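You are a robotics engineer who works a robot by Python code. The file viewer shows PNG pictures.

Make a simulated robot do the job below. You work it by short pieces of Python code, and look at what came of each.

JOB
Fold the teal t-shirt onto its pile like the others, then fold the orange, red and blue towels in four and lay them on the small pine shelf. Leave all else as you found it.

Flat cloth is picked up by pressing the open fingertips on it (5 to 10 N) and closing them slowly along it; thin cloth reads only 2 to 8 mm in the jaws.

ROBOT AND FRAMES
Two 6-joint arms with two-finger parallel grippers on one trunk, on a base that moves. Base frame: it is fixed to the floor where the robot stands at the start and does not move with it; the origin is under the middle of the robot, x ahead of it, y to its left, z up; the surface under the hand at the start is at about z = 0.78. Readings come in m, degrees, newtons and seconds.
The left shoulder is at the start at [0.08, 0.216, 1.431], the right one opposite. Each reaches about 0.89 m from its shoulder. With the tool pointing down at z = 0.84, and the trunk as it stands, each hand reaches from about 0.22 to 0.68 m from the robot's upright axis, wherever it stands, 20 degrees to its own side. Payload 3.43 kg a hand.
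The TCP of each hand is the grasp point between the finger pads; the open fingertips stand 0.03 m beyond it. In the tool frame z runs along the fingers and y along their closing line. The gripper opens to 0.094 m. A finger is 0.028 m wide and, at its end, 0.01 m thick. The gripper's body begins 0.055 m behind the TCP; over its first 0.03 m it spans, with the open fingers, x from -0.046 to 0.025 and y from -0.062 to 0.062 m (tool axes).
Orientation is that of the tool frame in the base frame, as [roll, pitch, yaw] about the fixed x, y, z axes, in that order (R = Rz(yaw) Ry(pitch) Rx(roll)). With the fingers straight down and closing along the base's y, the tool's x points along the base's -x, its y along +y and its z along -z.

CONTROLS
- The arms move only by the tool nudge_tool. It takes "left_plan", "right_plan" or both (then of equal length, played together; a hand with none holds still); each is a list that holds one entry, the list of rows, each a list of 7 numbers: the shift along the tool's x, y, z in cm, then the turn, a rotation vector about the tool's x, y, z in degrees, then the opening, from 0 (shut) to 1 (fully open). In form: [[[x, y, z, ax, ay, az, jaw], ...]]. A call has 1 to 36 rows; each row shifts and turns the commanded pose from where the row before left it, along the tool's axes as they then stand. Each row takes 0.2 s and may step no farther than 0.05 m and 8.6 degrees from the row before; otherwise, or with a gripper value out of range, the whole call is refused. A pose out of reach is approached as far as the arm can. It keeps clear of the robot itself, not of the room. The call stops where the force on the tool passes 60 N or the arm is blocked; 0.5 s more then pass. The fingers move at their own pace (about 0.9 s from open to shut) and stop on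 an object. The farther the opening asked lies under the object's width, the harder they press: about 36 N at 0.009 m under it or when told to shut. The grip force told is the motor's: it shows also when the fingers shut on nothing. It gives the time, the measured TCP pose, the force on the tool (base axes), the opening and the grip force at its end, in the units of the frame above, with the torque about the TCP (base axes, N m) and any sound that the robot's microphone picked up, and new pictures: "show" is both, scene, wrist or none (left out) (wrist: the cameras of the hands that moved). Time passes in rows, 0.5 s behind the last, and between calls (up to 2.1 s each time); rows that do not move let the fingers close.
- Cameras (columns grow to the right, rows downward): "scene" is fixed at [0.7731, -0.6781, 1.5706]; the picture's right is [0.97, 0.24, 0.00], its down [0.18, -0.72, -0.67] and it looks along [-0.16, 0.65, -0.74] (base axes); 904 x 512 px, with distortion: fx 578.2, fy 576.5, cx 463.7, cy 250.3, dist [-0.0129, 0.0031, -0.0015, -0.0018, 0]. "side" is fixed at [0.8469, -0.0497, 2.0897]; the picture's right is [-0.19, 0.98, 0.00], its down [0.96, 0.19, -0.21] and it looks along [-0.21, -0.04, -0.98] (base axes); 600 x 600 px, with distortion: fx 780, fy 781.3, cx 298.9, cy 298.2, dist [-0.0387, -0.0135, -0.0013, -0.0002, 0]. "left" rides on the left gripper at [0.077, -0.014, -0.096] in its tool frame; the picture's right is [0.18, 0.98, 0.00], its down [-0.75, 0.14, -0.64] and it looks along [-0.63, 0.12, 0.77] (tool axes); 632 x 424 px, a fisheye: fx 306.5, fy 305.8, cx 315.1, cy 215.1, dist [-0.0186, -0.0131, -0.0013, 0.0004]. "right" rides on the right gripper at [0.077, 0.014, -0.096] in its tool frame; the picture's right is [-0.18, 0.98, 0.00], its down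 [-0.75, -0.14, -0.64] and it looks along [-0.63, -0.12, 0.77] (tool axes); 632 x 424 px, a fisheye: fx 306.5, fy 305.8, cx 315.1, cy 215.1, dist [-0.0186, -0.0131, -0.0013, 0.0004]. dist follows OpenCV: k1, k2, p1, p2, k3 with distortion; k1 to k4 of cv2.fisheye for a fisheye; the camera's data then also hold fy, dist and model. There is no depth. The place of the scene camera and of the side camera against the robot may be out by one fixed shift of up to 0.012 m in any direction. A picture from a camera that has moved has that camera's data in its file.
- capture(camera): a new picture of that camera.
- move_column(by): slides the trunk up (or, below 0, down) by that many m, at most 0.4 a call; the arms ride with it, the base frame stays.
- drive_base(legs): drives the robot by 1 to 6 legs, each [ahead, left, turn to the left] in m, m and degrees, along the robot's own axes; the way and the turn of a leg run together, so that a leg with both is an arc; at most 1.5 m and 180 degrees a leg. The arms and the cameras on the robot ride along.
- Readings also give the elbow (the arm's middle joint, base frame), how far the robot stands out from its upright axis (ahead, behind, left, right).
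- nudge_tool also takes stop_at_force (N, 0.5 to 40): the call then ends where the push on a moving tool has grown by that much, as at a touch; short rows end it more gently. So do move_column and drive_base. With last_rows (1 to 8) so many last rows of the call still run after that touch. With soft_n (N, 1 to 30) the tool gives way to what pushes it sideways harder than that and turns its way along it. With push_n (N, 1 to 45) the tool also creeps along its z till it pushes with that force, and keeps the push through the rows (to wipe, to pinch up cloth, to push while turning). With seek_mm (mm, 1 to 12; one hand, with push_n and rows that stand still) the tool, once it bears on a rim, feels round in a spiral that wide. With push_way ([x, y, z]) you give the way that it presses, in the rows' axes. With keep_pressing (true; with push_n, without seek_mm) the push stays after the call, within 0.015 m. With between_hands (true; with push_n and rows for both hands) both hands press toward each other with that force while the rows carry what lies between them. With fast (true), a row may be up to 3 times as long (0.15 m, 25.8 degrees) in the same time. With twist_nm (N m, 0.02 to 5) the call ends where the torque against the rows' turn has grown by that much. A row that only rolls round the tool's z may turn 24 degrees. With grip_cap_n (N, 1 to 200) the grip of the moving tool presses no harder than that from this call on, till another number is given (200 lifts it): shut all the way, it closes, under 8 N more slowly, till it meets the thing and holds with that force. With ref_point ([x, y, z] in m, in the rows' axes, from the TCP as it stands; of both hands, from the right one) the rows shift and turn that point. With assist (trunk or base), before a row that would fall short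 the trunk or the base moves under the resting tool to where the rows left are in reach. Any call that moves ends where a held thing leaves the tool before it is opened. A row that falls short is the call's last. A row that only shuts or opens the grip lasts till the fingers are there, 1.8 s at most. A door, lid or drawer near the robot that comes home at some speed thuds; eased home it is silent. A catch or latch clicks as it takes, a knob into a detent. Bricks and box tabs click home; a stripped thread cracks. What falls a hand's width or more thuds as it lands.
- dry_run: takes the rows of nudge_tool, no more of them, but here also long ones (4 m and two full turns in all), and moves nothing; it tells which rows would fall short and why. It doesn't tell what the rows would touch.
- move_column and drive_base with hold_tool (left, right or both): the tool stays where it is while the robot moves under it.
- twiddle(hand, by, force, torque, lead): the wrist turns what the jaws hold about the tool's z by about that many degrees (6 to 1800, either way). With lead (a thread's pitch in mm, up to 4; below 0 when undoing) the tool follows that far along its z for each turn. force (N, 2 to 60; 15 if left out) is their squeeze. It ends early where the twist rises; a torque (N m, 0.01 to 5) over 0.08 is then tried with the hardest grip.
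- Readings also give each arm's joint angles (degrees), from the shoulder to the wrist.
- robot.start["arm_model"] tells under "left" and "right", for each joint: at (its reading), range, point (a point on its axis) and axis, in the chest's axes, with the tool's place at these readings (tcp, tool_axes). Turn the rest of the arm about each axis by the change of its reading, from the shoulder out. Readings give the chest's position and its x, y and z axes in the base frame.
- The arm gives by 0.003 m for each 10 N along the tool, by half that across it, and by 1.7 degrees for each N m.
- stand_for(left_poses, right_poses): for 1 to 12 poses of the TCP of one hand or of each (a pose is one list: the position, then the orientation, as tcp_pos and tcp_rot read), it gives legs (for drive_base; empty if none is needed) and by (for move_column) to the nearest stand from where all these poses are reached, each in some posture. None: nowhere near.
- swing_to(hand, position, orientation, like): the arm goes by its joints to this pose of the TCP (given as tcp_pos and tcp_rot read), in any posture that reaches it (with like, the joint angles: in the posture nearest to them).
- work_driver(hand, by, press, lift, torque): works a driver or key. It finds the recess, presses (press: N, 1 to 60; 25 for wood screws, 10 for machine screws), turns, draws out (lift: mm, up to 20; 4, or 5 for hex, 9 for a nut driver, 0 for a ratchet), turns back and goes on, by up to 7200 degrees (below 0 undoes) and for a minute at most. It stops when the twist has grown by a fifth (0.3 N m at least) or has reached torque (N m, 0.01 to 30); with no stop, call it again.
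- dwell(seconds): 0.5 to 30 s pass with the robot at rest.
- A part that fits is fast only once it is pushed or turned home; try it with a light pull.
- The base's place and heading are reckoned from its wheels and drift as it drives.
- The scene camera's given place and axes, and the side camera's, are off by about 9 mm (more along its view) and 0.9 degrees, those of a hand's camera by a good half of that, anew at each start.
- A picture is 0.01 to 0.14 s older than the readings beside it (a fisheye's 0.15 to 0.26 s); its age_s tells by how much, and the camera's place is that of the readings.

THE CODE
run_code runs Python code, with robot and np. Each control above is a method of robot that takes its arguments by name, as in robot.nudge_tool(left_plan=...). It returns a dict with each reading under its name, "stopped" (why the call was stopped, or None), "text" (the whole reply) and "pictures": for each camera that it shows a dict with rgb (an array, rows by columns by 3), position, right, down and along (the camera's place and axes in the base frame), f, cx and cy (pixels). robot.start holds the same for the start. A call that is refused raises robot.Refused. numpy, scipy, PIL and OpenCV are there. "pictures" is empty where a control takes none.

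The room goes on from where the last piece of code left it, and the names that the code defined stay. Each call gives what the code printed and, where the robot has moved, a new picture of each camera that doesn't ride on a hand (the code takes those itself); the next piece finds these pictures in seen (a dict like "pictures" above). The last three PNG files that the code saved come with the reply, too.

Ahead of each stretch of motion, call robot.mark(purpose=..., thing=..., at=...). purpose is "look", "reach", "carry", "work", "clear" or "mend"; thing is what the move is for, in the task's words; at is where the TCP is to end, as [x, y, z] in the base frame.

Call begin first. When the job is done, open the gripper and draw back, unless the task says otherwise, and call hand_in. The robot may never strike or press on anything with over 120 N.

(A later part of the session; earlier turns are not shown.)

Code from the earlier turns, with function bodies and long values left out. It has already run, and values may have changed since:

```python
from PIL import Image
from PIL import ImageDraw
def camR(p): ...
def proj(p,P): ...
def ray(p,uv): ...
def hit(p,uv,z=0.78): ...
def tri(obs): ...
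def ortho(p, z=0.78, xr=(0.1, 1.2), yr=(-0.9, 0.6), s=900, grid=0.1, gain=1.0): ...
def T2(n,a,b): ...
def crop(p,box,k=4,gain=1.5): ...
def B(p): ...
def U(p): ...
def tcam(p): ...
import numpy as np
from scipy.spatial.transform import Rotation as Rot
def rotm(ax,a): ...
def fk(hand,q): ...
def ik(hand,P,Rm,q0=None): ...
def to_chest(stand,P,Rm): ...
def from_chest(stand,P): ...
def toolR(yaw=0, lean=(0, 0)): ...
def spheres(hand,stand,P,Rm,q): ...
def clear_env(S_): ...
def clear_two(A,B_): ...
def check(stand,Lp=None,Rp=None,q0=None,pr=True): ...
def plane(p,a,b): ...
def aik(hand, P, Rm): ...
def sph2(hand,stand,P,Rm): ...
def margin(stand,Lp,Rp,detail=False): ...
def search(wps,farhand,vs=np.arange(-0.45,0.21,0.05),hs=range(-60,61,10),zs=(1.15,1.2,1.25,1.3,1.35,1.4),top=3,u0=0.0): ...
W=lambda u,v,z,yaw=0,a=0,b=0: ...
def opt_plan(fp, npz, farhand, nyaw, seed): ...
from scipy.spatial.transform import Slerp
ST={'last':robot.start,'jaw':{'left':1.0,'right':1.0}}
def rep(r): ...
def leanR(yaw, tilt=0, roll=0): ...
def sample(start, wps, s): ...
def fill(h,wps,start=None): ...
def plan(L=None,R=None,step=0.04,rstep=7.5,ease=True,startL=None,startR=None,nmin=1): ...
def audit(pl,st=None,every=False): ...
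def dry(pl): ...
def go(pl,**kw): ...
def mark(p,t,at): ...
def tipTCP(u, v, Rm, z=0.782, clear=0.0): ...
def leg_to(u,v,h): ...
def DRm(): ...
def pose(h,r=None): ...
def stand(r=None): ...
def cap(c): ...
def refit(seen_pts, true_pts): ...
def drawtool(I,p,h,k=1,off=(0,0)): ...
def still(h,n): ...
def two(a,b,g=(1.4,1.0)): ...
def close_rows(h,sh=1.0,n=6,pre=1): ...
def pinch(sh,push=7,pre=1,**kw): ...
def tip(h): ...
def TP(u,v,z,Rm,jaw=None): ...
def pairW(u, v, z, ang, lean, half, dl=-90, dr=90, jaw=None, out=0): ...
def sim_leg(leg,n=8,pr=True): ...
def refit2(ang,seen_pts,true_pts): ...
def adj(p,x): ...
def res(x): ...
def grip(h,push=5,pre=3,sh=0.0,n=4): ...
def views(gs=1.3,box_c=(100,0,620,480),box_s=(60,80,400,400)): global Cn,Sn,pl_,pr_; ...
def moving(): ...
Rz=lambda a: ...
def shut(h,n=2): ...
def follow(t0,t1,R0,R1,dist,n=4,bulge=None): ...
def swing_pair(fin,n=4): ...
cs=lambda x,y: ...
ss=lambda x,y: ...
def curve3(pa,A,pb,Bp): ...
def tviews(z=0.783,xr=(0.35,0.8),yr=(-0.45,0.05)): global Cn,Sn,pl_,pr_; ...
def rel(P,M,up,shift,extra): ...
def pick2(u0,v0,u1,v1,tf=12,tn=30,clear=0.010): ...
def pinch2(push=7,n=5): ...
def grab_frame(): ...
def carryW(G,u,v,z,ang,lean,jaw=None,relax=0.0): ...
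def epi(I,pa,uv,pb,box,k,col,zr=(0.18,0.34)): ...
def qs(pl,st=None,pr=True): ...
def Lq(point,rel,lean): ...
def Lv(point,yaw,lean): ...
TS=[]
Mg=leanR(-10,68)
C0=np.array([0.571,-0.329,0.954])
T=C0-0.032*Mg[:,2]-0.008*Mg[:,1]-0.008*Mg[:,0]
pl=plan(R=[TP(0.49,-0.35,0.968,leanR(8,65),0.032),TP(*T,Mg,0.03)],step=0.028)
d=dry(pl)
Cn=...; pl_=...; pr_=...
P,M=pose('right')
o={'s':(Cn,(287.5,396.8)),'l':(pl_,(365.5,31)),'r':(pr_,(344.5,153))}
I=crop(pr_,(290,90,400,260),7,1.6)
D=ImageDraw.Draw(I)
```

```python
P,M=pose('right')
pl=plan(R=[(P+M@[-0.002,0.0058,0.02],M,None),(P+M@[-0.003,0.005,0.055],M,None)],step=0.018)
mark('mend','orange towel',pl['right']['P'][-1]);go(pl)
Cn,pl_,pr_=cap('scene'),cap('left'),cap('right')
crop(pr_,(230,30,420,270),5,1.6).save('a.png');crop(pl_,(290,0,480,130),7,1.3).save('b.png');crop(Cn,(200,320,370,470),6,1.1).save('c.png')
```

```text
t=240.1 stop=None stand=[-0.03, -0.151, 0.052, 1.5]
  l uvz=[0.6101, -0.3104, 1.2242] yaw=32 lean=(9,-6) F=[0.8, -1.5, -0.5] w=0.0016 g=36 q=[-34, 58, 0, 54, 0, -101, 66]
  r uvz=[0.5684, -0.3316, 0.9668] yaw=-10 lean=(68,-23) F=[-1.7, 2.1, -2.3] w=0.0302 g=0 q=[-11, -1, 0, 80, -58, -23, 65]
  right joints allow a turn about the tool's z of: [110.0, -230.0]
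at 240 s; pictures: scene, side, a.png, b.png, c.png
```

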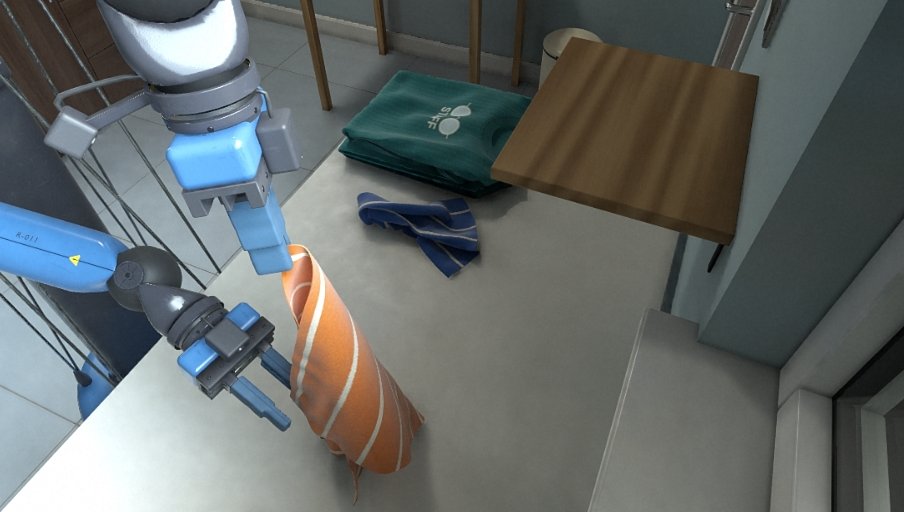

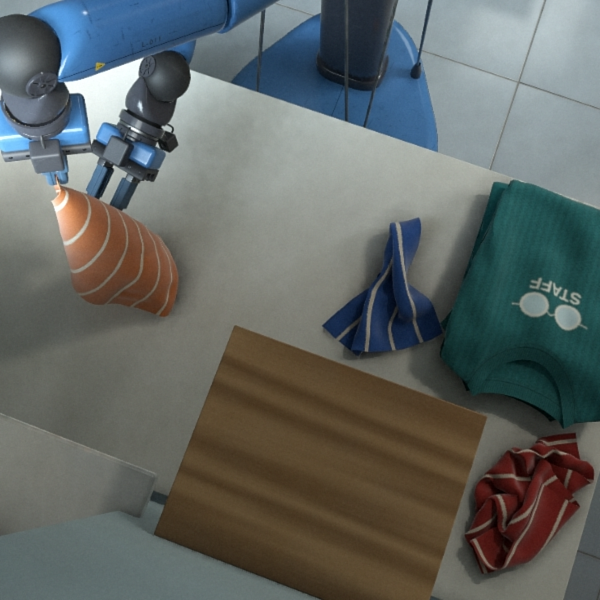

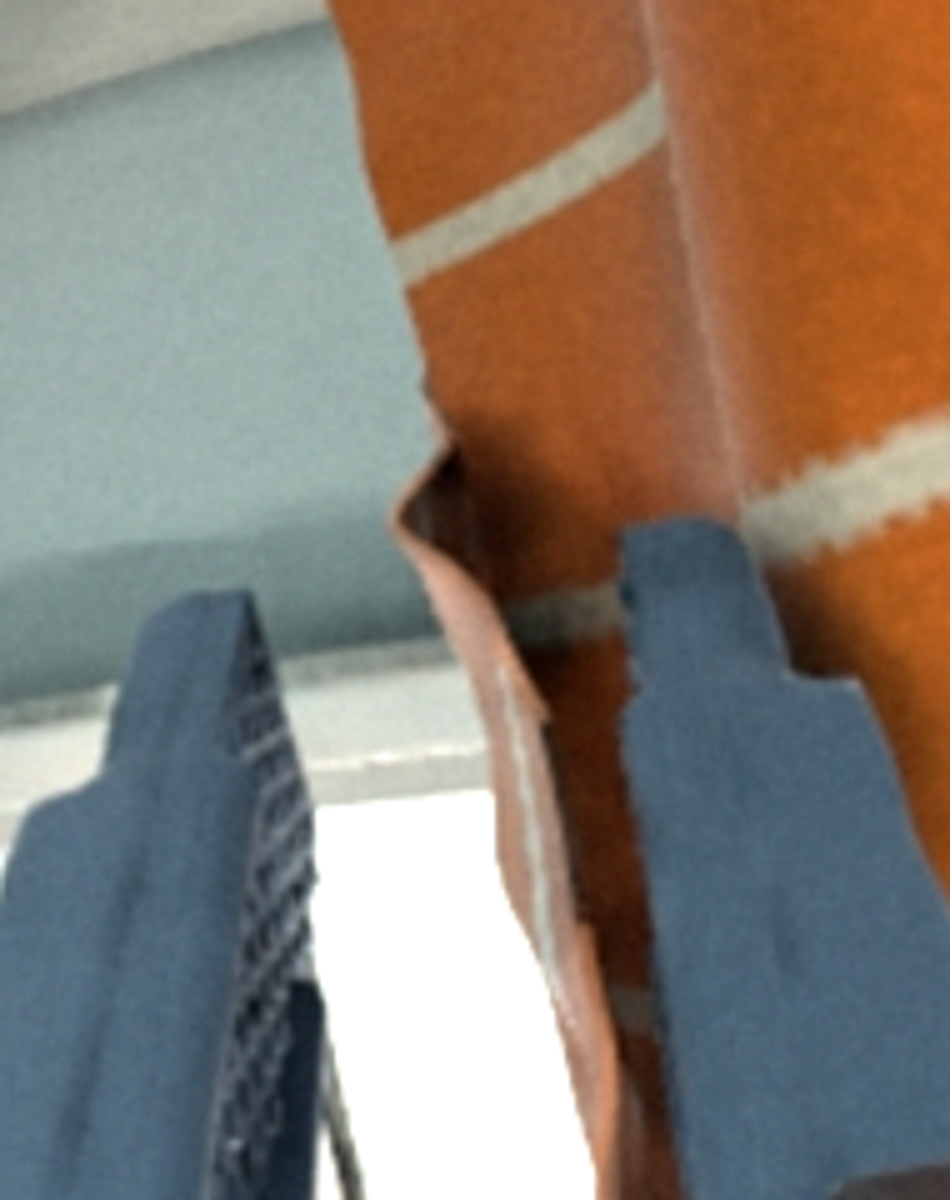

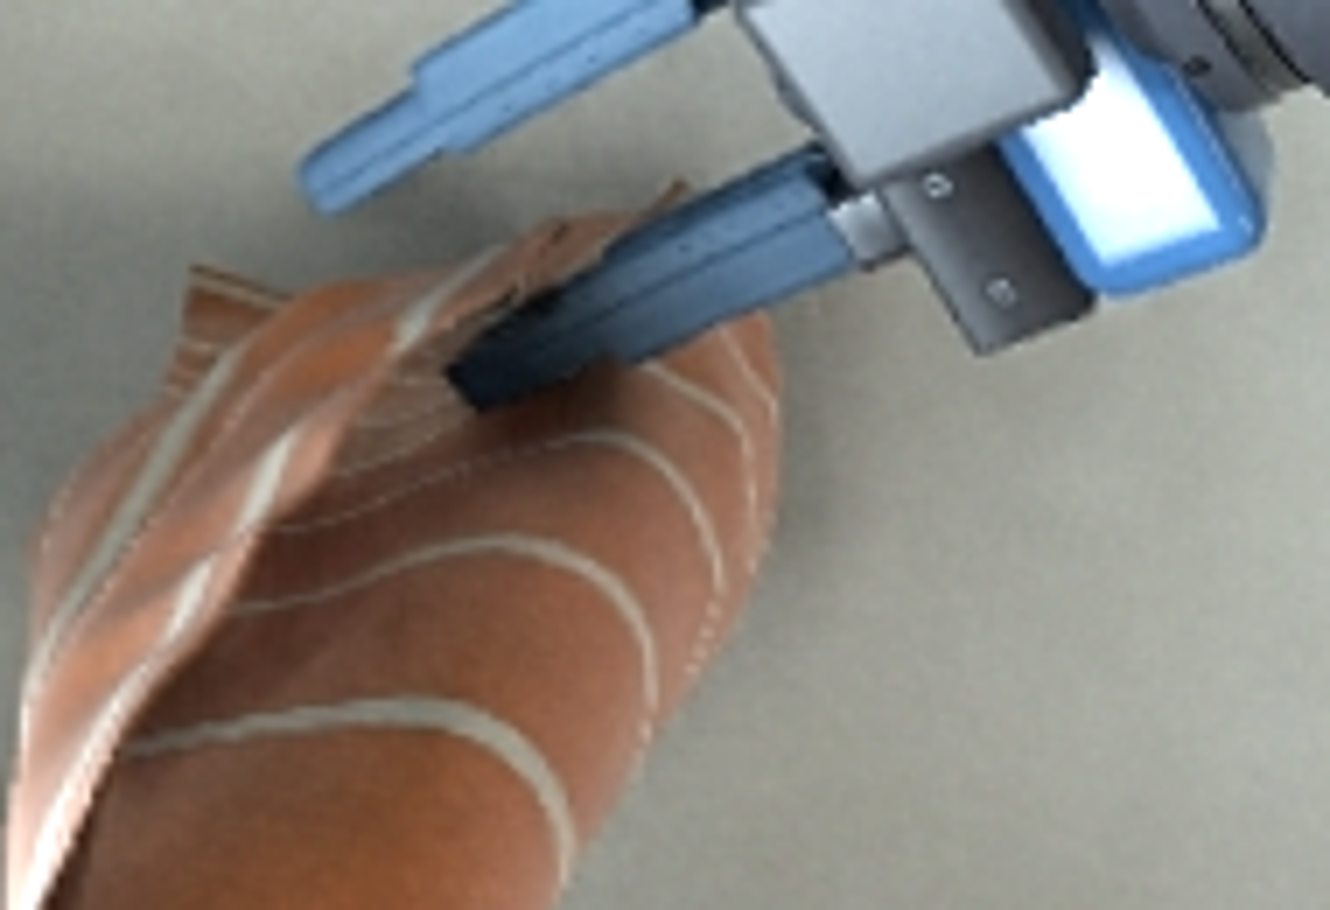

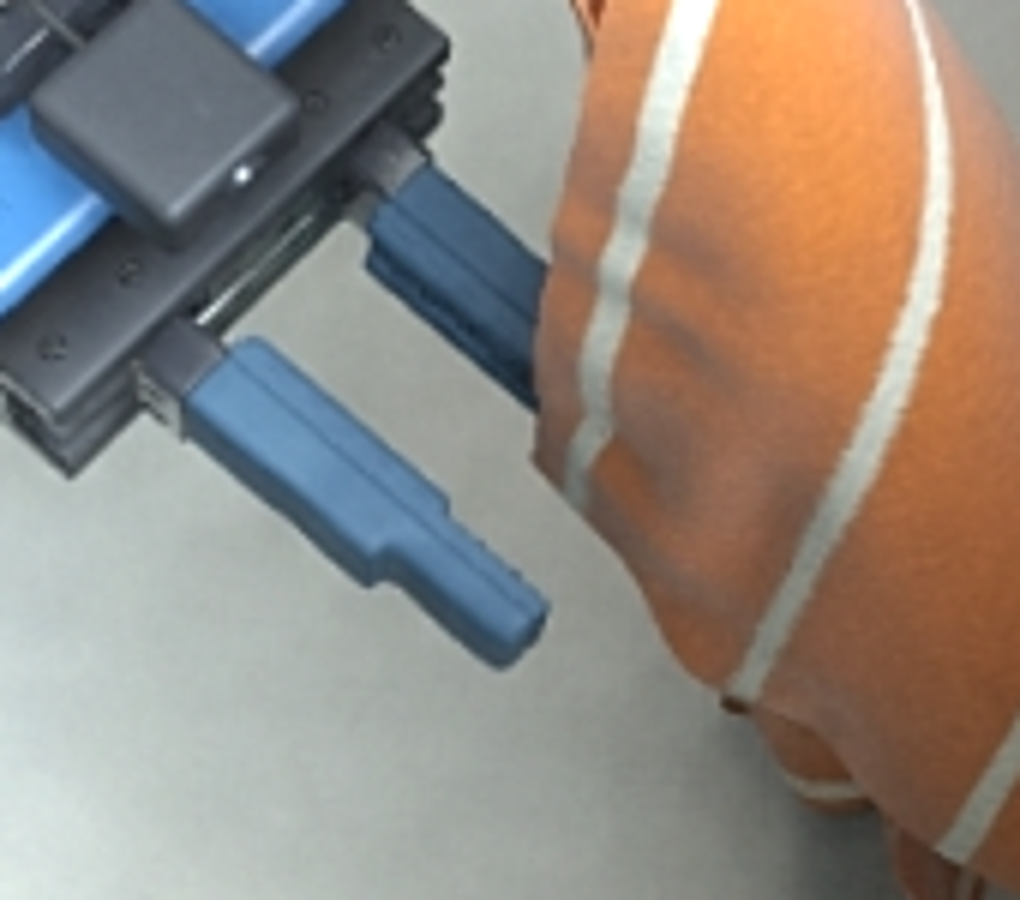

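```python
shut('right')
def pinchpair(c,a,sp=0.14,tf=0,tn=0,z=0.792):
    d=np.array([np.cos(np.radians(a)),np.sin(np.radians(a))]);n=np.array(c)-d*sp/2;f=np.array(c)+d*sp/2
    hf,hn=('left','right') if a>0 else('right','left')
    Mf=leanR(a+180,-tf);Mn=leanR(a,tn)
    return {hf:TP(f[0],f[1],z,Mf)[:2],hn:TP(n[0],n[1],z,Mn)[:2]}
def foldpath(c,a,half=0.125):
    d=np.array([np.cos(np.radians(a)),np.sin(np.radians(a))]);e0=np.array(c)-d*0.10
    return [pairW(*(e0+d*s),z,a,l,half) for s,z,l in((0.03,1.245,44),(0.003,1.20,38),(0.03,1.16,36),(0.13,1.07,33),(0.235,0.975,28),(0.195,0.962,30),(0.107,0.882,38),(0.022,0.799,48))]
s=stand()
for a in (-45,-35,-25,25,35,45):
    best=[]
    for cu in (0.46,0.50,0.54):
        for cv in (-0.14,-0.18,-0.22,-0.26,-0.30):
            m1=min(margin((s[0],s[1],s[2],1.5 if i<3 else 1.44),w[0][:2],w[1][:2],True)[0] for i,w in enumerate(foldpath((cu,cv),a)))
            pp=pinchpair((cu,cv),a);m2=max((margin((s[0],s[1],s[2],cz),pp['left'],pp['right'],True)[0],cz) for cz in(1.25,1.32,1.38,1.44))
            best.append((min(m1[0],m2[0][0]),cu,cv,m1,m2))
    print(a);[print('  ',b) for b in sorted(best,reverse=True)[:3]]
```

```text
t=241.8 stop=None stand=[-0.03, -0.151, 0.057, 1.5]
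  l uvz=[0.61, -0.3105, 1.2242] yaw=32 lean=(9,-6) F=[0.8, -1.6, -0.6] w=0.0016 g=36 q=[-34, 58, 0, 54, 0, -101, 66]
  r uvz=[0.5686, -0.3317, 0.9675] yaw=-10 lean=(68,-23) F=[-2.1, 1.3, -2.9] w=0.0019 g=36 q=[-11, -1, 0, 80, -58, -23, 64]
  left_mean force: [0.58, -1.66, -0.49]
  right_mean force: [-1.82, 1.73, -2.86]
  right joints allow a turn about the tool's z of: [110.0, -230.0]
-45
   (-0.051, 0.54, -0.3, (-0.051, 'rightj6'), ((0.008, 'two'), 1.38))
   (-0.06, 0.54, -0.26, (-0.06, 'rightj6'), ((0.014, 'two'), 1.38))
   (-0.063, 0.5, -0.3, (-0.063, 'rightj6'), ((0.011, 'two'), 1.44))
-35
   (-0.025, 0.54, -0.3, (-0.025, 'rightj6'), ((-0.005, 'two'), 1.38))
   (-0.035, 0.54, -0.26, (-0.035, 'rightj6'), ((0.001, 'two'), 1.38))
   (-0.035, 0.5, -0.3, (-0.035, 'rightj6'), ((-0.001, 'two'), 1.44))
-25
   (-0.011, 0.54, -0.26, (-0.011, 'rightj6'), ((-0.011, 'two'), 1.38))
   (-0.017, 0.54, -0.3, (-0.017, 'rightel'), ((-0.01, 'rightreach'), 1.44))
   (-0.018, 0.54, -0.22, (-0.018, 'rightj6'), ((-0.004, 'two'), 1.38))
25
   (-0.029, 0.54, -0.14, (-0.029, 'leftj6'), ((0.002, 'leftreach'), 1.38))
   (-0.033, 0.54, -0.18, (-0.033, 'leftj6'), ((0.007, 'two'), 1.32))
   (-0.035, 0.54, -0.3, (-0.035, 'leftj6'), ((-0.013, 'rightj6'), 1.25))
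35
   (-0.052, 0.54, -0.14, (-0.052, 'leftj6'), ((0.014, 'two'), 1.32))
   (-0.052, 0.54, -0.3, (-0.052, 'leftj6'), ((-0.011, 'rightj6'), 1.25))
   (-0.055, 0.54, -0.18, (-0.055, 'leftj6'), ((0.02, 'two'), 1.32))
45
   (-0.069, 0.54, -0.3, (-0.069, 'leftj6'), ((-0.009, 'rightj6'), 1.25))
   (-0.072, 0.54, -0.26, (-0.072, 'leftj6'), ((0.008, 'leftreach'), 1.32))
   (-0.073, 0.54, -0.14, (-0.073, 'leftj6'), ((0.029, 'two'), 1.32))
at 242 s; pictures: scene, side
```

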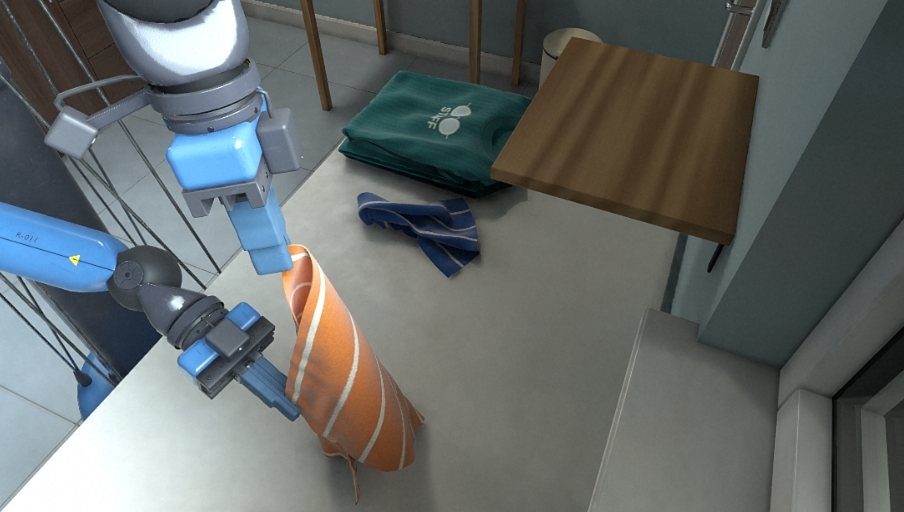

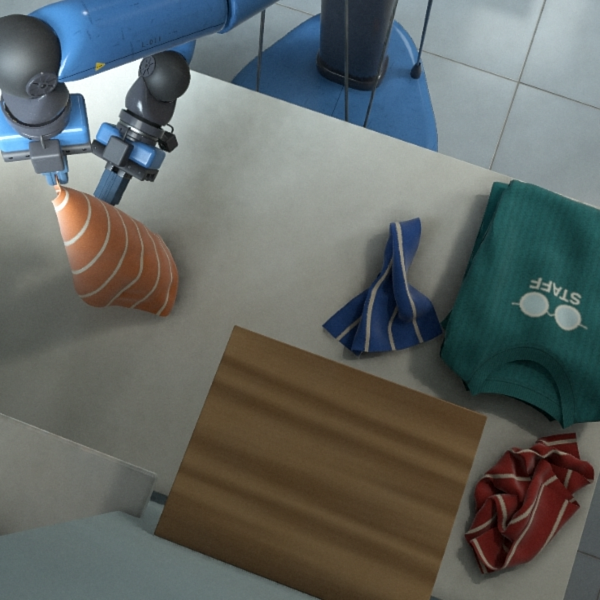

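```python
s=stand();a=33;d2=np.array([np.cos(np.radians(a)),np.sin(np.radians(a))])
for c in ((0.54,-0.18),(0.55,-0.17)):
  e0=np.array(c)-d2*0.10
  for s_,z in((0.02,1.22),(0.003,1.195),(0.03,1.16),(0.13,1.07),(0.235,0.975),(0.107,0.882),(0.022,0.799)):
    print(c,s_,z,[(l,margin(s,*[w[:2] for w in pairW(*(e0+d2*s_),z,a,l,0.132)],True)[0]) for l in(30,40,50,60,68)])
```

```text
(0.54, -0.18) 0.02 1.22 [(30, (-0.079, 'leftj6')), (40, (-0.051, 'leftj6')), (50, (-0.024, 'leftj6')), (60, (0.001, 'leftj6')), (68, (-0.003, 'leftcol'))]
(0.54, -0.18) 0.003 1.195 [(30, (-0.069, 'leftj6')), (40, (-0.044, 'leftj6')), (50, (-0.02, 'leftj6')), (60, (-0.004, 'leftcol')), (68, (-0.009, 'leftcol'))]
(0.54, -0.18) 0.03 1.16 [(30, (-0.04, 'leftj6')), (40, (-0.015, 'leftj6')), (50, (0.007, 'leftj6')), (60, (0.007, 'leftcol')), (68, (0.002, 'leftcol'))]
(0.54, -0.18) 0.13 1.07 [(30, (0.045, 'leftcol')), (40, (0.041, 'leftcol')), (50, (0.037, 'leftcol')), (60, (0.036, 'leftcol')), (68, (0.034, 'leftcol'))]
(0.54, -0.18) 0.235 0.975 [(30, (0.016, 'rightreach')), (40, (0.03, 'rightreach')), (50, (0.036, 'rightreach')), (60, (0.032, 'rightreach')), (68, (0.023, 'rightreach'))]
(0.54, -0.18) 0.107 0.882 [(30, (0.042, 'leftcol')), (40, (0.038, 'leftcol')), (50, (0.034, 'leftcol')), (60, (0.029, 'leftcol')), (68, (0.024, 'leftcol'))]
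(0.54, -0.18) 0.022 0.799 [(30, (0.029, 'leftcol')), (40, (0.022, 'leftcol')), (50, (0.012, 'leftcol')), (60, (-0.001, 'leftcol')), (68, (-0.02, 'leftreach'))]
(0.55, -0.17) 0.02 1.22 [(30, (-0.075, 'leftj6')), (40, (-0.046, 'leftj6')), (50, (-0.018, 'leftj6')), (60, (0.007, 'leftj6')), (68, (0.003, 'leftcol'))]
(0.55, -0.17) 0.003 1.195 [(30, (-0.065, 'leftj6')), (40, (-0.039, 'leftj6')), (50, (-0.015, 'leftj6')), (60, (0.002, 'leftcol')), (68, (-0.004, 'leftcol'))]
(0.55, -0.17) 0.03 1.16 [(30, (-0.036, 'leftj6')), (40, (-0.01, 'leftj6')), (50, (0.013, 'leftj6')), (60, (0.013, 'leftcol')), (68, (0.008, 'leftcol'))]
(0.55, -0.17) 0.13 1.07 [(30, (0.047, 'leftcol')), (40, (0.043, 'leftcol')), (50, (0.039, 'leftcol')), (60, (0.037, 'leftcol')), (68, (0.037, 'leftcol'))]
(0.55, -0.17) 0.235 0.975 [(30, (0.006, 'rightreach')), (40, (0.021, 'rightreach')), (50, (0.027, 'rightreach')), (60, (0.023, 'rightreach')), (68, (0.014, 'rightreach'))]
(0.55, -0.17) 0.107 0.882 [(30, (0.043, 'leftcol')), (40, (0.04, 'leftcol')), (50, (0.036, 'leftcol')), (60, (0.031, 'leftcol')), (68, (0.02, 'rightreach'))]
(0.55, -0.17) 0.022 0.799 [(30, (0.032, 'leftcol')), (40, (0.025, 'leftcol')), (50, (0.016, 'leftcol')), (60, (0.004, 'leftcol')), (68, (-0.018, 'leftreach'))]
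at 242 s; pictures: none, as the robot has not moved
```

```python
def pw(F,s_,z,lean,oL=0,oR=0,jaw=None,dl=0):
    Z=Rz(F['a']);c=np.r_[F['e0'],0]+Z[:,0]*s_+Z[:,1]*F.get('off',0);h=F['half']
    a=c+Z[:,1]*h;b=c-Z[:,1]*h
    return [TP(a[0],a[1],z,Z@toolR(-90,(lean+dl,-oL)),jaw),TP(b[0],b[1],z,Z@toolR(90,(lean,oR)),jaw)]
def mkF(c,a,half): return dict(a=a,half=half,e0=np.array(c)-0.10*Rz(a)[:2,0])
F=mkF((0.545,-0.175),28,0.131)
fin=pw(F,0.02,1.215,50,oL=10,dl=8)
Lw,Rw=swing_pair(fin)
pl=plan(L=Lw,R=Rw,step=0.026,rstep=6.5);audit(pl);q=qs(pl,pr=False);print(np.hstack([q['left'],q['right']]).round().astype(int)[::2]);d=dry(pl)
tl=pl['left']['P']+0.03*pl['left']['M'][:,:,2];tr=pl['right']['P']+0.03*pl['right']['M'][:,:,2]
print(np.c_[tl,tr,np.linalg.norm(tl-tr,axis=1)].round(3)[::2])
W=[pw(F,0.008,1.19,48,oL=10,dl=8),pw(F,0.03,1.16,44,oL=8,dl=6),pw(F,0.13,1.07,36,oL=3),pw(F,0.235,0.975,34)]
p2=plan(L=[w[0] for w in W],R=[w[1] for w in W],startL=fin[0][:2],startR=fin[1][:2]);audit(p2)
```

```text
rows 20 tightest [((-0.017, 9), 'leftj6'), ((0.016, 16), 'leftcol'), ((0.042, 0), 'leftreach'), ((0.043, 20), 'leftel'), ((0.045, 7), 'rightcol')]
[[ -34   58   54    0 -101   66    0  -11   -1   80  -58  -23   64    0]
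 [ -35   54   62   -5 -107   58    0   -9   -3   83  -51  -18   48    0]
 [ -37   49   72  -13 -112   47    0   -5   -5   87  -25  -14    9    0]
 [ -39   44   81  -21 -115   35    0    0   -6   91   11  -16  -39    0]
 [ -41   38   91  -29 -115   22    1    5   -6   97   30  -26  -68    0]
 [ -44   32  100  -36 -115   10    1    9   -5  103   33  -38  -82    0]
 [ -46   26  108  -43 -115   -3    0   11   -4  110   33  -51  -91    0]
 [ -48   20  116  -48 -113  -15    0   12   -1  116   32  -64  -98    0]
 [ -50   13  124  -52 -109  -25    0   12    3  122   31  -76 -105    0]
 [ -52    4  132  -54 -103  -34    0   10    7  127   28  -88 -110    0]
 [ -53   -1  136  -55 -100  -38    0    8    9  130   27  -95 -113    0]]
DRY left hand would fall short: row 6, 7, 8, 9, 10, 12 (row 6: joint 5 at its end (1 is at the shoulder); short by 0.006 m and 2.0 degrees; another posture of the arm reaches the last pose; with assist the robot looks for a place from which the rows are in reach)
[[ 0.615 -0.314  1.195  0.596 -0.336  0.956  0.24 ]
 [ 0.598 -0.296  1.196  0.59  -0.338  0.961  0.24 ]
 [ 0.576 -0.272  1.199  0.583 -0.343  0.972  0.238]
 [ 0.555 -0.249  1.201  0.581 -0.35   0.987  0.237]
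 [ 0.533 -0.226  1.203  0.58  -0.362  1.013  0.238]
 [ 0.511 -0.203  1.205  0.578 -0.367  1.045  0.239]
 [ 0.49  -0.179  1.207  0.574 -0.365  1.083  0.239]
 [ 0.468 -0.156  1.209  0.568 -0.364  1.125  0.245]
 [ 0.447 -0.133  1.212  0.559 -0.358  1.162  0.256]
 [ 0.425 -0.11   1.214  0.545 -0.34   1.197  0.26 ]
 [ 0.413 -0.097  1.215  0.536 -0.328  1.215  0.262]]
rows 11 tightest [((0.014, 1), 'leftcol'), ((0.027, 11), 'rightreach'), ((0.043, 0), 'leftel'), ((0.049, 1), 'leftj6'), ((0.07, 3), 'rightcol')]
at 242 s; pictures: scene, side
```

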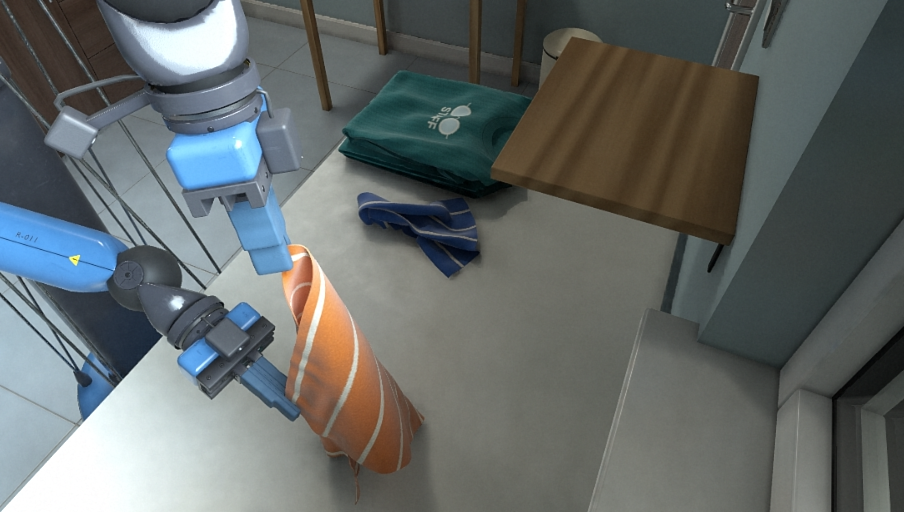

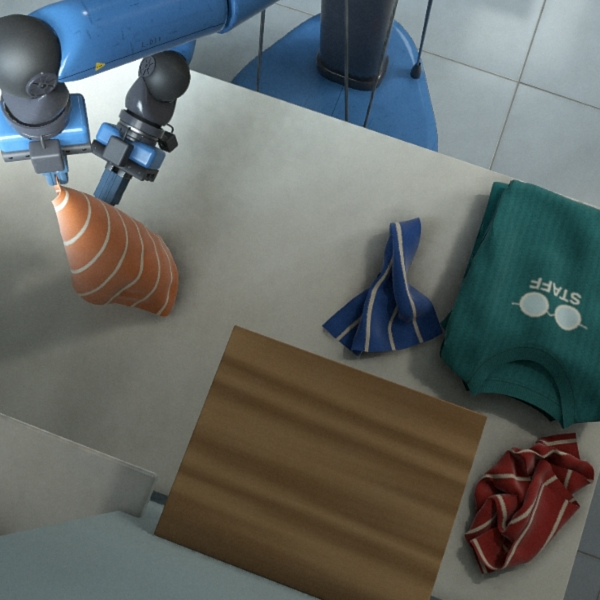

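```python
M0=pose('left')[1];SL=Slerp([0,1],Rot.from_matrix([M0,fin[0][1]]))
Lw2=[TP(*(w[0]+0.03*w[1][:,2]),SL(f).as_matrix()) for w,f in zip(Lw,(0.36,0.68,0.88,1.0))]
pl=plan(L=Lw2,R=Rw,step=0.026,rstep=6.8);audit(pl);d=dry(pl)
if 'every row' in d['text']:
    mark('mend','orange towel',pl['right']['P'][-1]);go(pl)
    Cn,Sn,pl_,pr_=cap('scene'),cap('side'),cap('left'),cap('right')
    crop(Cn,(80,30,480,480),2.5,1.1).save('a.png');two(pl_,pr_,(1.2,1.2)).save('c.png')
```

```text
rows 21 tightest [((0.001, 8), 'leftj6'), ((0.015, 16), 'leftcol'), ((0.042, 0), 'leftreach'), ((0.043, 21), 'leftel'), ((0.045, 8), 'rightcol')]
DRY every row is in reach
t=246.9 stop=None stand=[-0.031, -0.151, 0.052, 1.5]
  l uvz=[0.3884, -0.1047, 1.2318] yaw=-54 lean=(57,27) F=[-1.5, -2.1, -1.4] w=0.0016 g=36 q=[-52, 0, 0, 136, -55, -100, -38]
  r uvz=[0.5157, -0.3386, 1.2339] yaw=118 lean=(46,29) F=[1.6, 1.2, -2.8] w=0.0019 g=36 q=[8, 10, 0, 130, 27, -95, -113]
  left joints allow a turn about the tool's z of: [130.0, -210.0]
  right joints allow a turn about the tool's z of: [280.0, -60.0]
Traceback (most recent call last):
  File "code87", line 7, in <module>
    crop(Cn,(80,30,480,480),2.5,1.1).save('a.png');two(pl_,pr_,(1.2,1.2)).save('c.png')
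    ~~~~^^^^^^^^^^^^^^^^^^^^^^^^^^^^
  File "code3", line 25, in crop
    return Image.fromarray(a).resize((a.shape[1]*k,a.shape[0]*k),Image.BICUBIC)
           ~~~~~~~~~~~~~~~~~~~~~~~~~^^^^^^^^^^^^^^^^^^^^^^^^^^^^^^^^^^^^^^^^^^^
TypeError: 'float' object cannot be interpreted as an integer
at 247 s; pictures: scene, side
```

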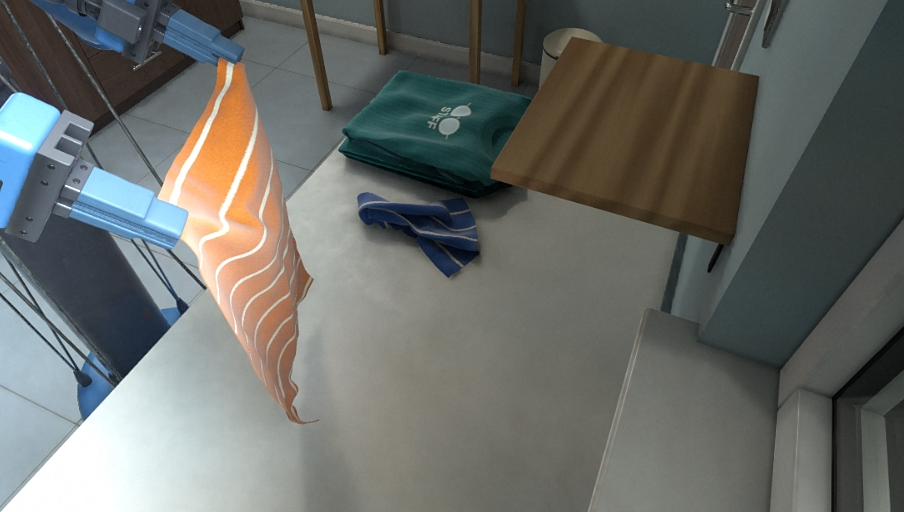

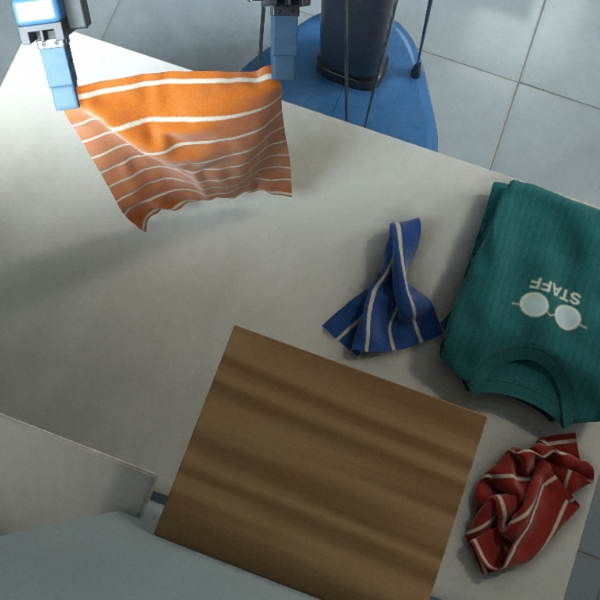

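```python
ims=[];ims2=[];TS=[]
for i in range(4):
    Cn,Sn=cap('scene'),cap('side');TS.append((Cn,Sn))
    ims.append(np.array(crop(Cn,(200,220,360,450),2,1.1)));ims2.append(np.array(crop(Sn,(100,140,320,260),3,1.2)))
    if i<3: ST['last']=robot.dwell(seconds=0.5)
Image.fromarray(np.hstack(ims)).save('a.png');Image.fromarray(np.vstack([np.hstack(ims2[:2]),np.hstack(ims2[2:])])).save('b.png')
pl_,pr_=cap('left'),cap('right');two(pl_,pr_,(1.2,1.2)).save('c.png')
```

```text
at 251 s; pictures: scene, side, a.png, b.png, c.png
```

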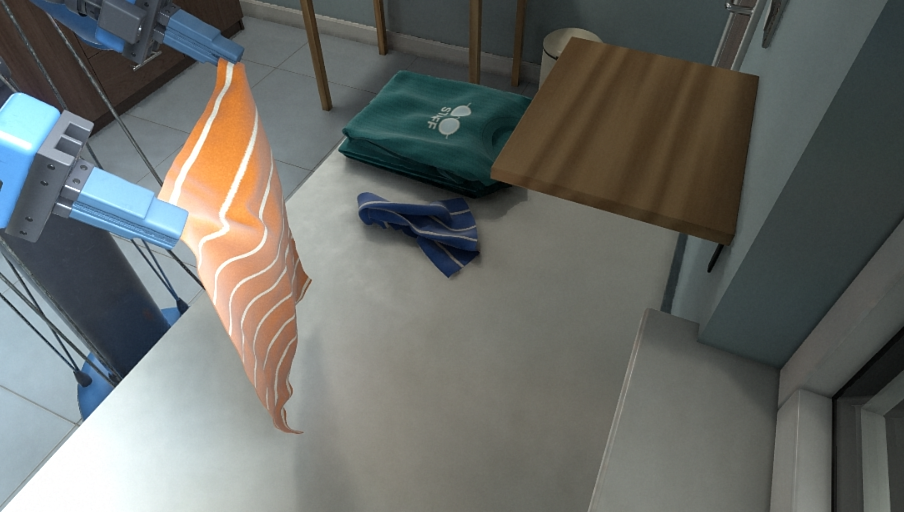

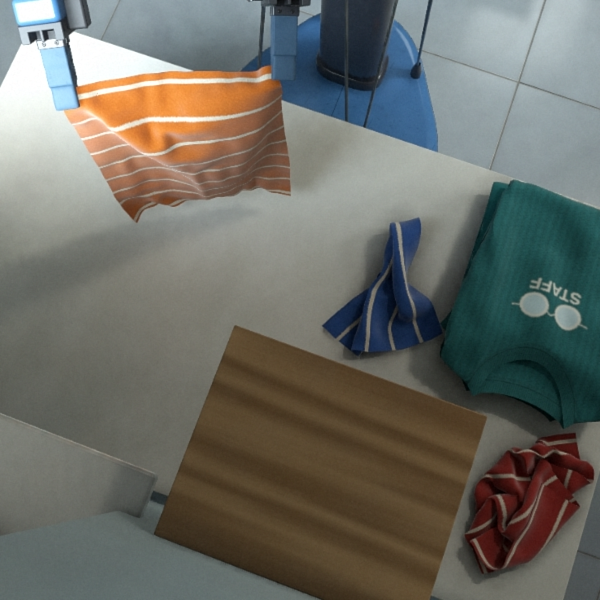

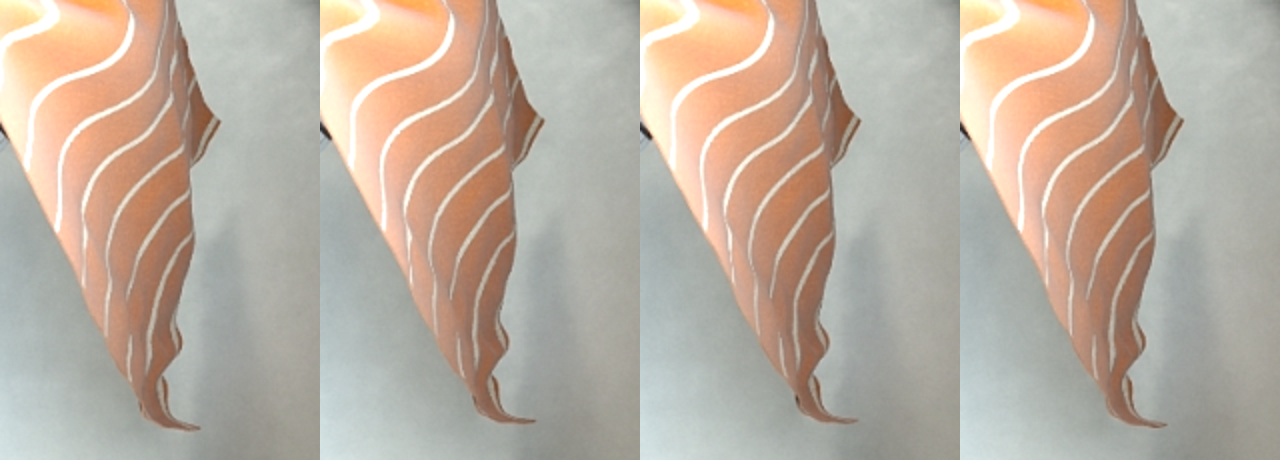

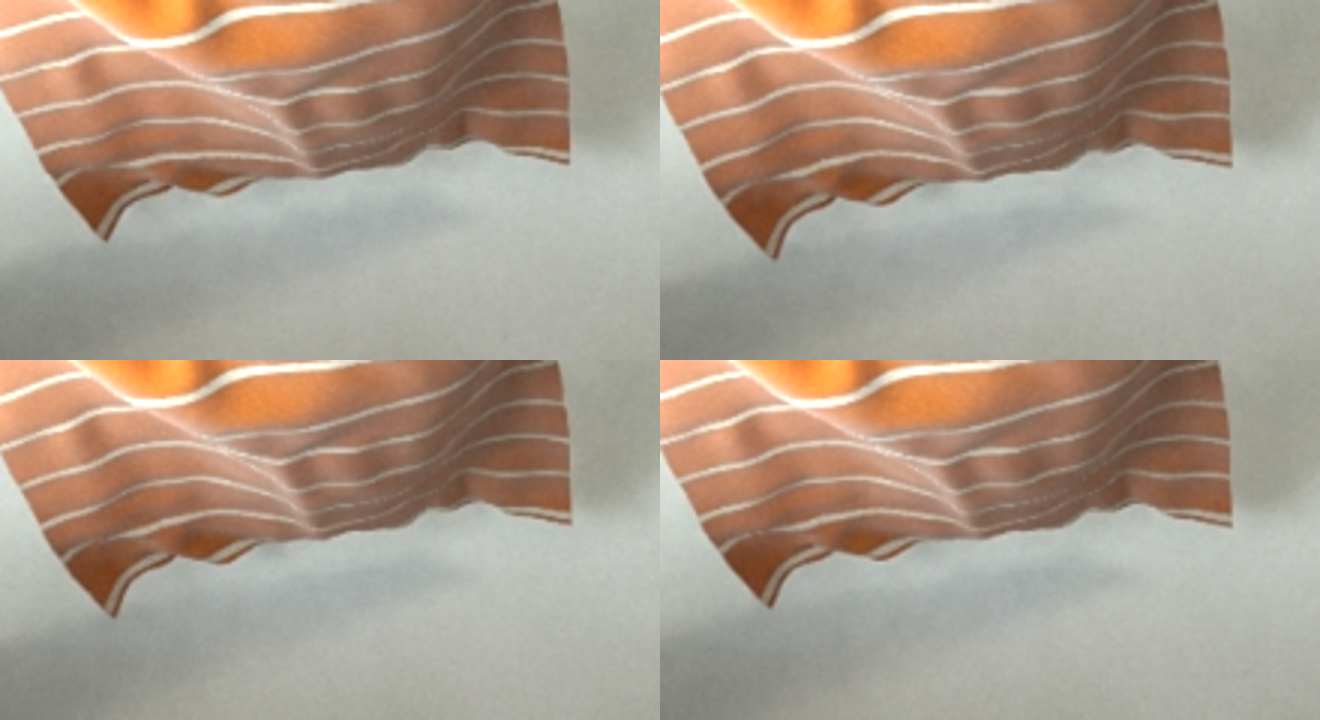

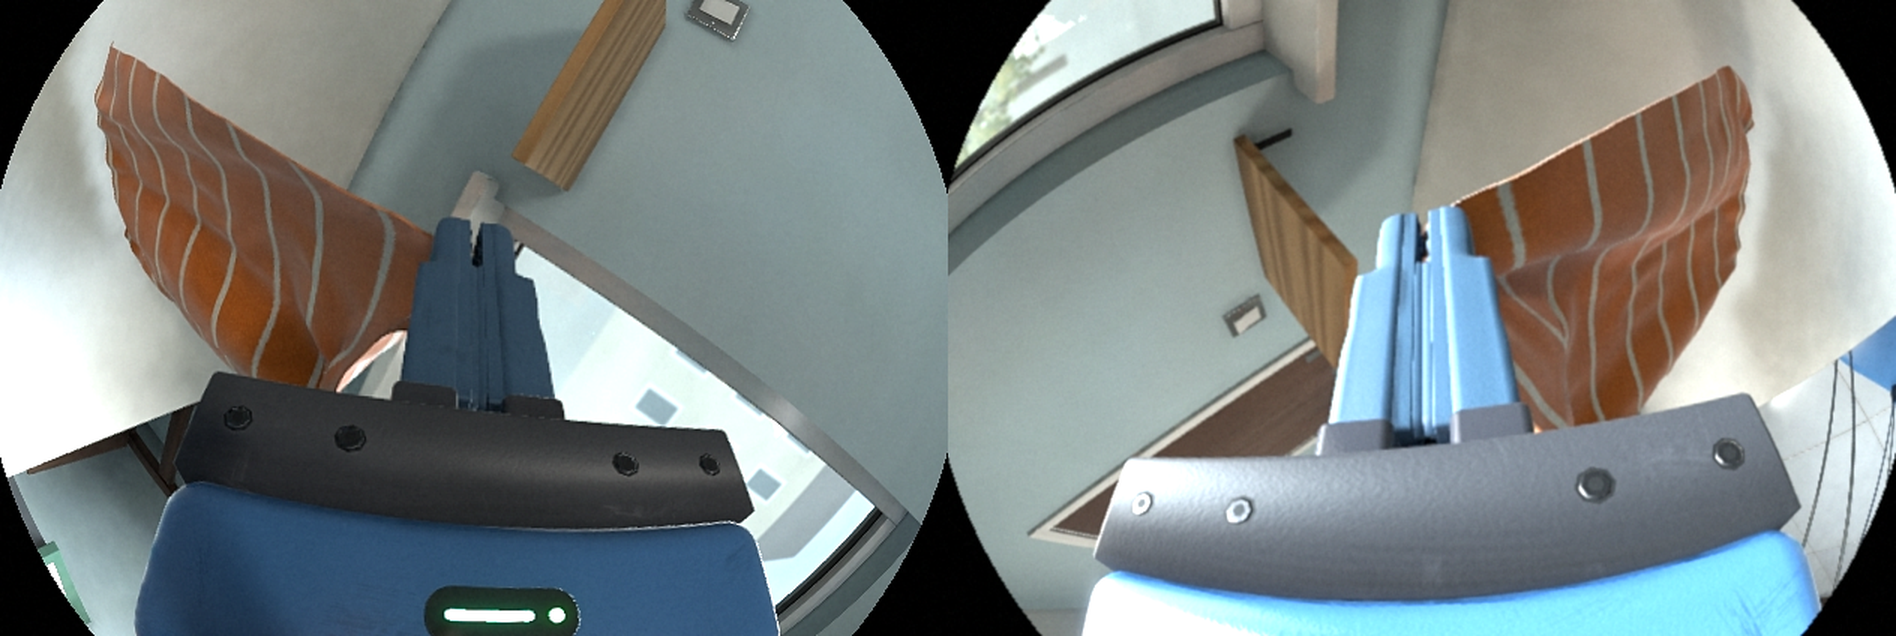

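```python
Cn,Sn=TS[3];Z=Rz(F['a'])
def inF(X,F): return (Rz(F['a']).T@(np.asarray(X)-np.r_[F['e0'],0])).round(3)
for o in ([(Cn,(303,433)),(Sn,(136.3,222.3))],[(Cn,(311.7,279.5)),(Sn,(290.5,195.7))]):
    X,e=tri(o);print(X.round(3),np.round(e,4),inF(X,F))
W=[pw(F,0.016,1.192,48,oL=10,dl=8),pw(F,0.05,1.168,44,oL=8,dl=6),pw(F,0.155,1.075,36,oL=3),pw(F,0.243,0.98,34)]
pl=plan(L=[w[0] for w in W],R=[w[1] for w in W],step=0.028);audit(pl);d=dry(pl)
```

```text
[ 0.554 -0.318  0.827] [0.0007 0.0007] [ 0.04  -0.131  0.827]
[ 0.419 -0.089  0.825] [0.0013 0.0013] [0.029 0.135 0.825]
rows 14 tightest [((0.017, 0), 'leftcol'), ((0.023, 14), 'rightreach'), ((0.043, 0), 'leftel'), ((0.049, 0), 'leftj6'), ((0.077, 5), 'rightcol')]
DRY every row is in reach
at 251 s; pictures: scene, side
```

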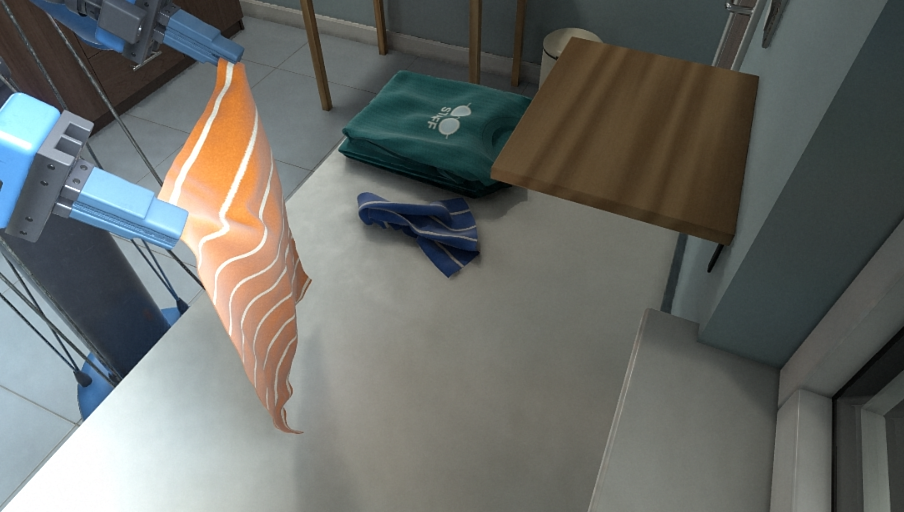

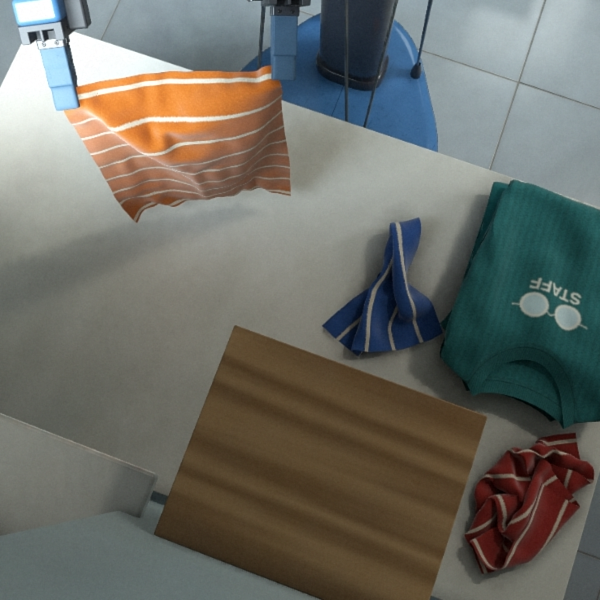

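```python
W=[pw(F,0.0,1.194,48,oL=12,dl=8),pw(F,0.028,1.167,44,oL=10,dl=6),pw(F,0.138,1.075,36,oL=3),pw(F,0.23,0.98,34)]
pl=plan(L=[w[0] for w in W],R=[w[1] for w in W],step=0.028);audit(pl);d=dry(pl)
def fview(F,z=0.783,sr=(-0.06,0.30),er=(-0.2,0.2),k=2600,cam=None,gain=1.15):
    # top view in the fold's frame: s upward in the picture, left to the left
    p=cam or cap('side');S_=np.arange(sr[1],sr[0],-1/k);E_=np.arange(er[1],er[0],-1/k);Z=Rz(F['a'])
    X=np.r_[F['e0'],0]+S_[:,None,None]*Z[:,0]+E_[None,:,None]*Z[:,1]+[0,0,z]
    uv=proj(p,X.reshape(-1,3)).reshape(len(S_),len(E_),2).astype(np.float32)
    import cv2
    I=Image.fromarray(np.clip(cv2.remap(p['rgb'],uv[...,0],uv[...,1],cv2.INTER_CUBIC)*gain,0,255).astype(np.uint8));D=ImageDraw.Draw(I,'RGBA')
    for s_ in np.arange(np.ceil(sr[0]/.02)*.02,sr[1],0.02): y=(sr[1]-s_)*k;D.line([0,y,I.width,y],fill=(0,0,255,60));D.text((2,y),'%.2f'%s_,fill=(0,0,200))
    for e in np.arange(np.ceil(er[0]/.02)*.02,er[1],0.02): x=(er[1]-e)*k;D.line([x,0,x,I.height],fill=(0,0,255,60));D.text((x+2,2),'%.2f'%e,fill=(0,0,200))
    return I
if 'every row' in d['text']:
    mark('work','orange towel',pl['right']['P'][-1]);go(pl)
    Cn,Sn,pl_,pr_=cap('scene'),cap('side'),cap('left'),cap('right')
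    two(pl_,pr_,(1.2,1.2)).save('c.png');fview(F,cam=Sn).save('a.png');fview(F,cam=Cn).save('b.png')
```

```text
rows 14 tightest [((0.012, 1), 'leftcol'), ((0.034, 14), 'rightreach'), ((0.042, 1), 'leftel'), ((0.047, 1), 'leftj6'), ((0.074, 5), 'rightcol')]
DRY every row is in reach
t=254.7 stop=None stand=[-0.03, -0.151, 0.052, 1.5]
  l uvz=[0.5843, -0.0066, 1.0053] yaw=-62 lean=(31,18) F=[-0.6, -2.2, -2.5] w=0.0016 g=36 q=[-16, 15, 0, 84, -24, -74, -45]
  r uvz=[0.7071, -0.2381, 1.0051] yaw=118 lean=(31,18) F=[1.4, 0.3, -1.1] w=0.0019 g=36 q=[-8, 37, 0, 50, 14, -55, -115]
  left joints allow a turn about the tool's z of: [120.0, -210.0]
  right joints allow a turn about the tool's z of: [280.0, -50.0]
at 255 s; pictures: scene, side, c.png, a.png, b.png
```

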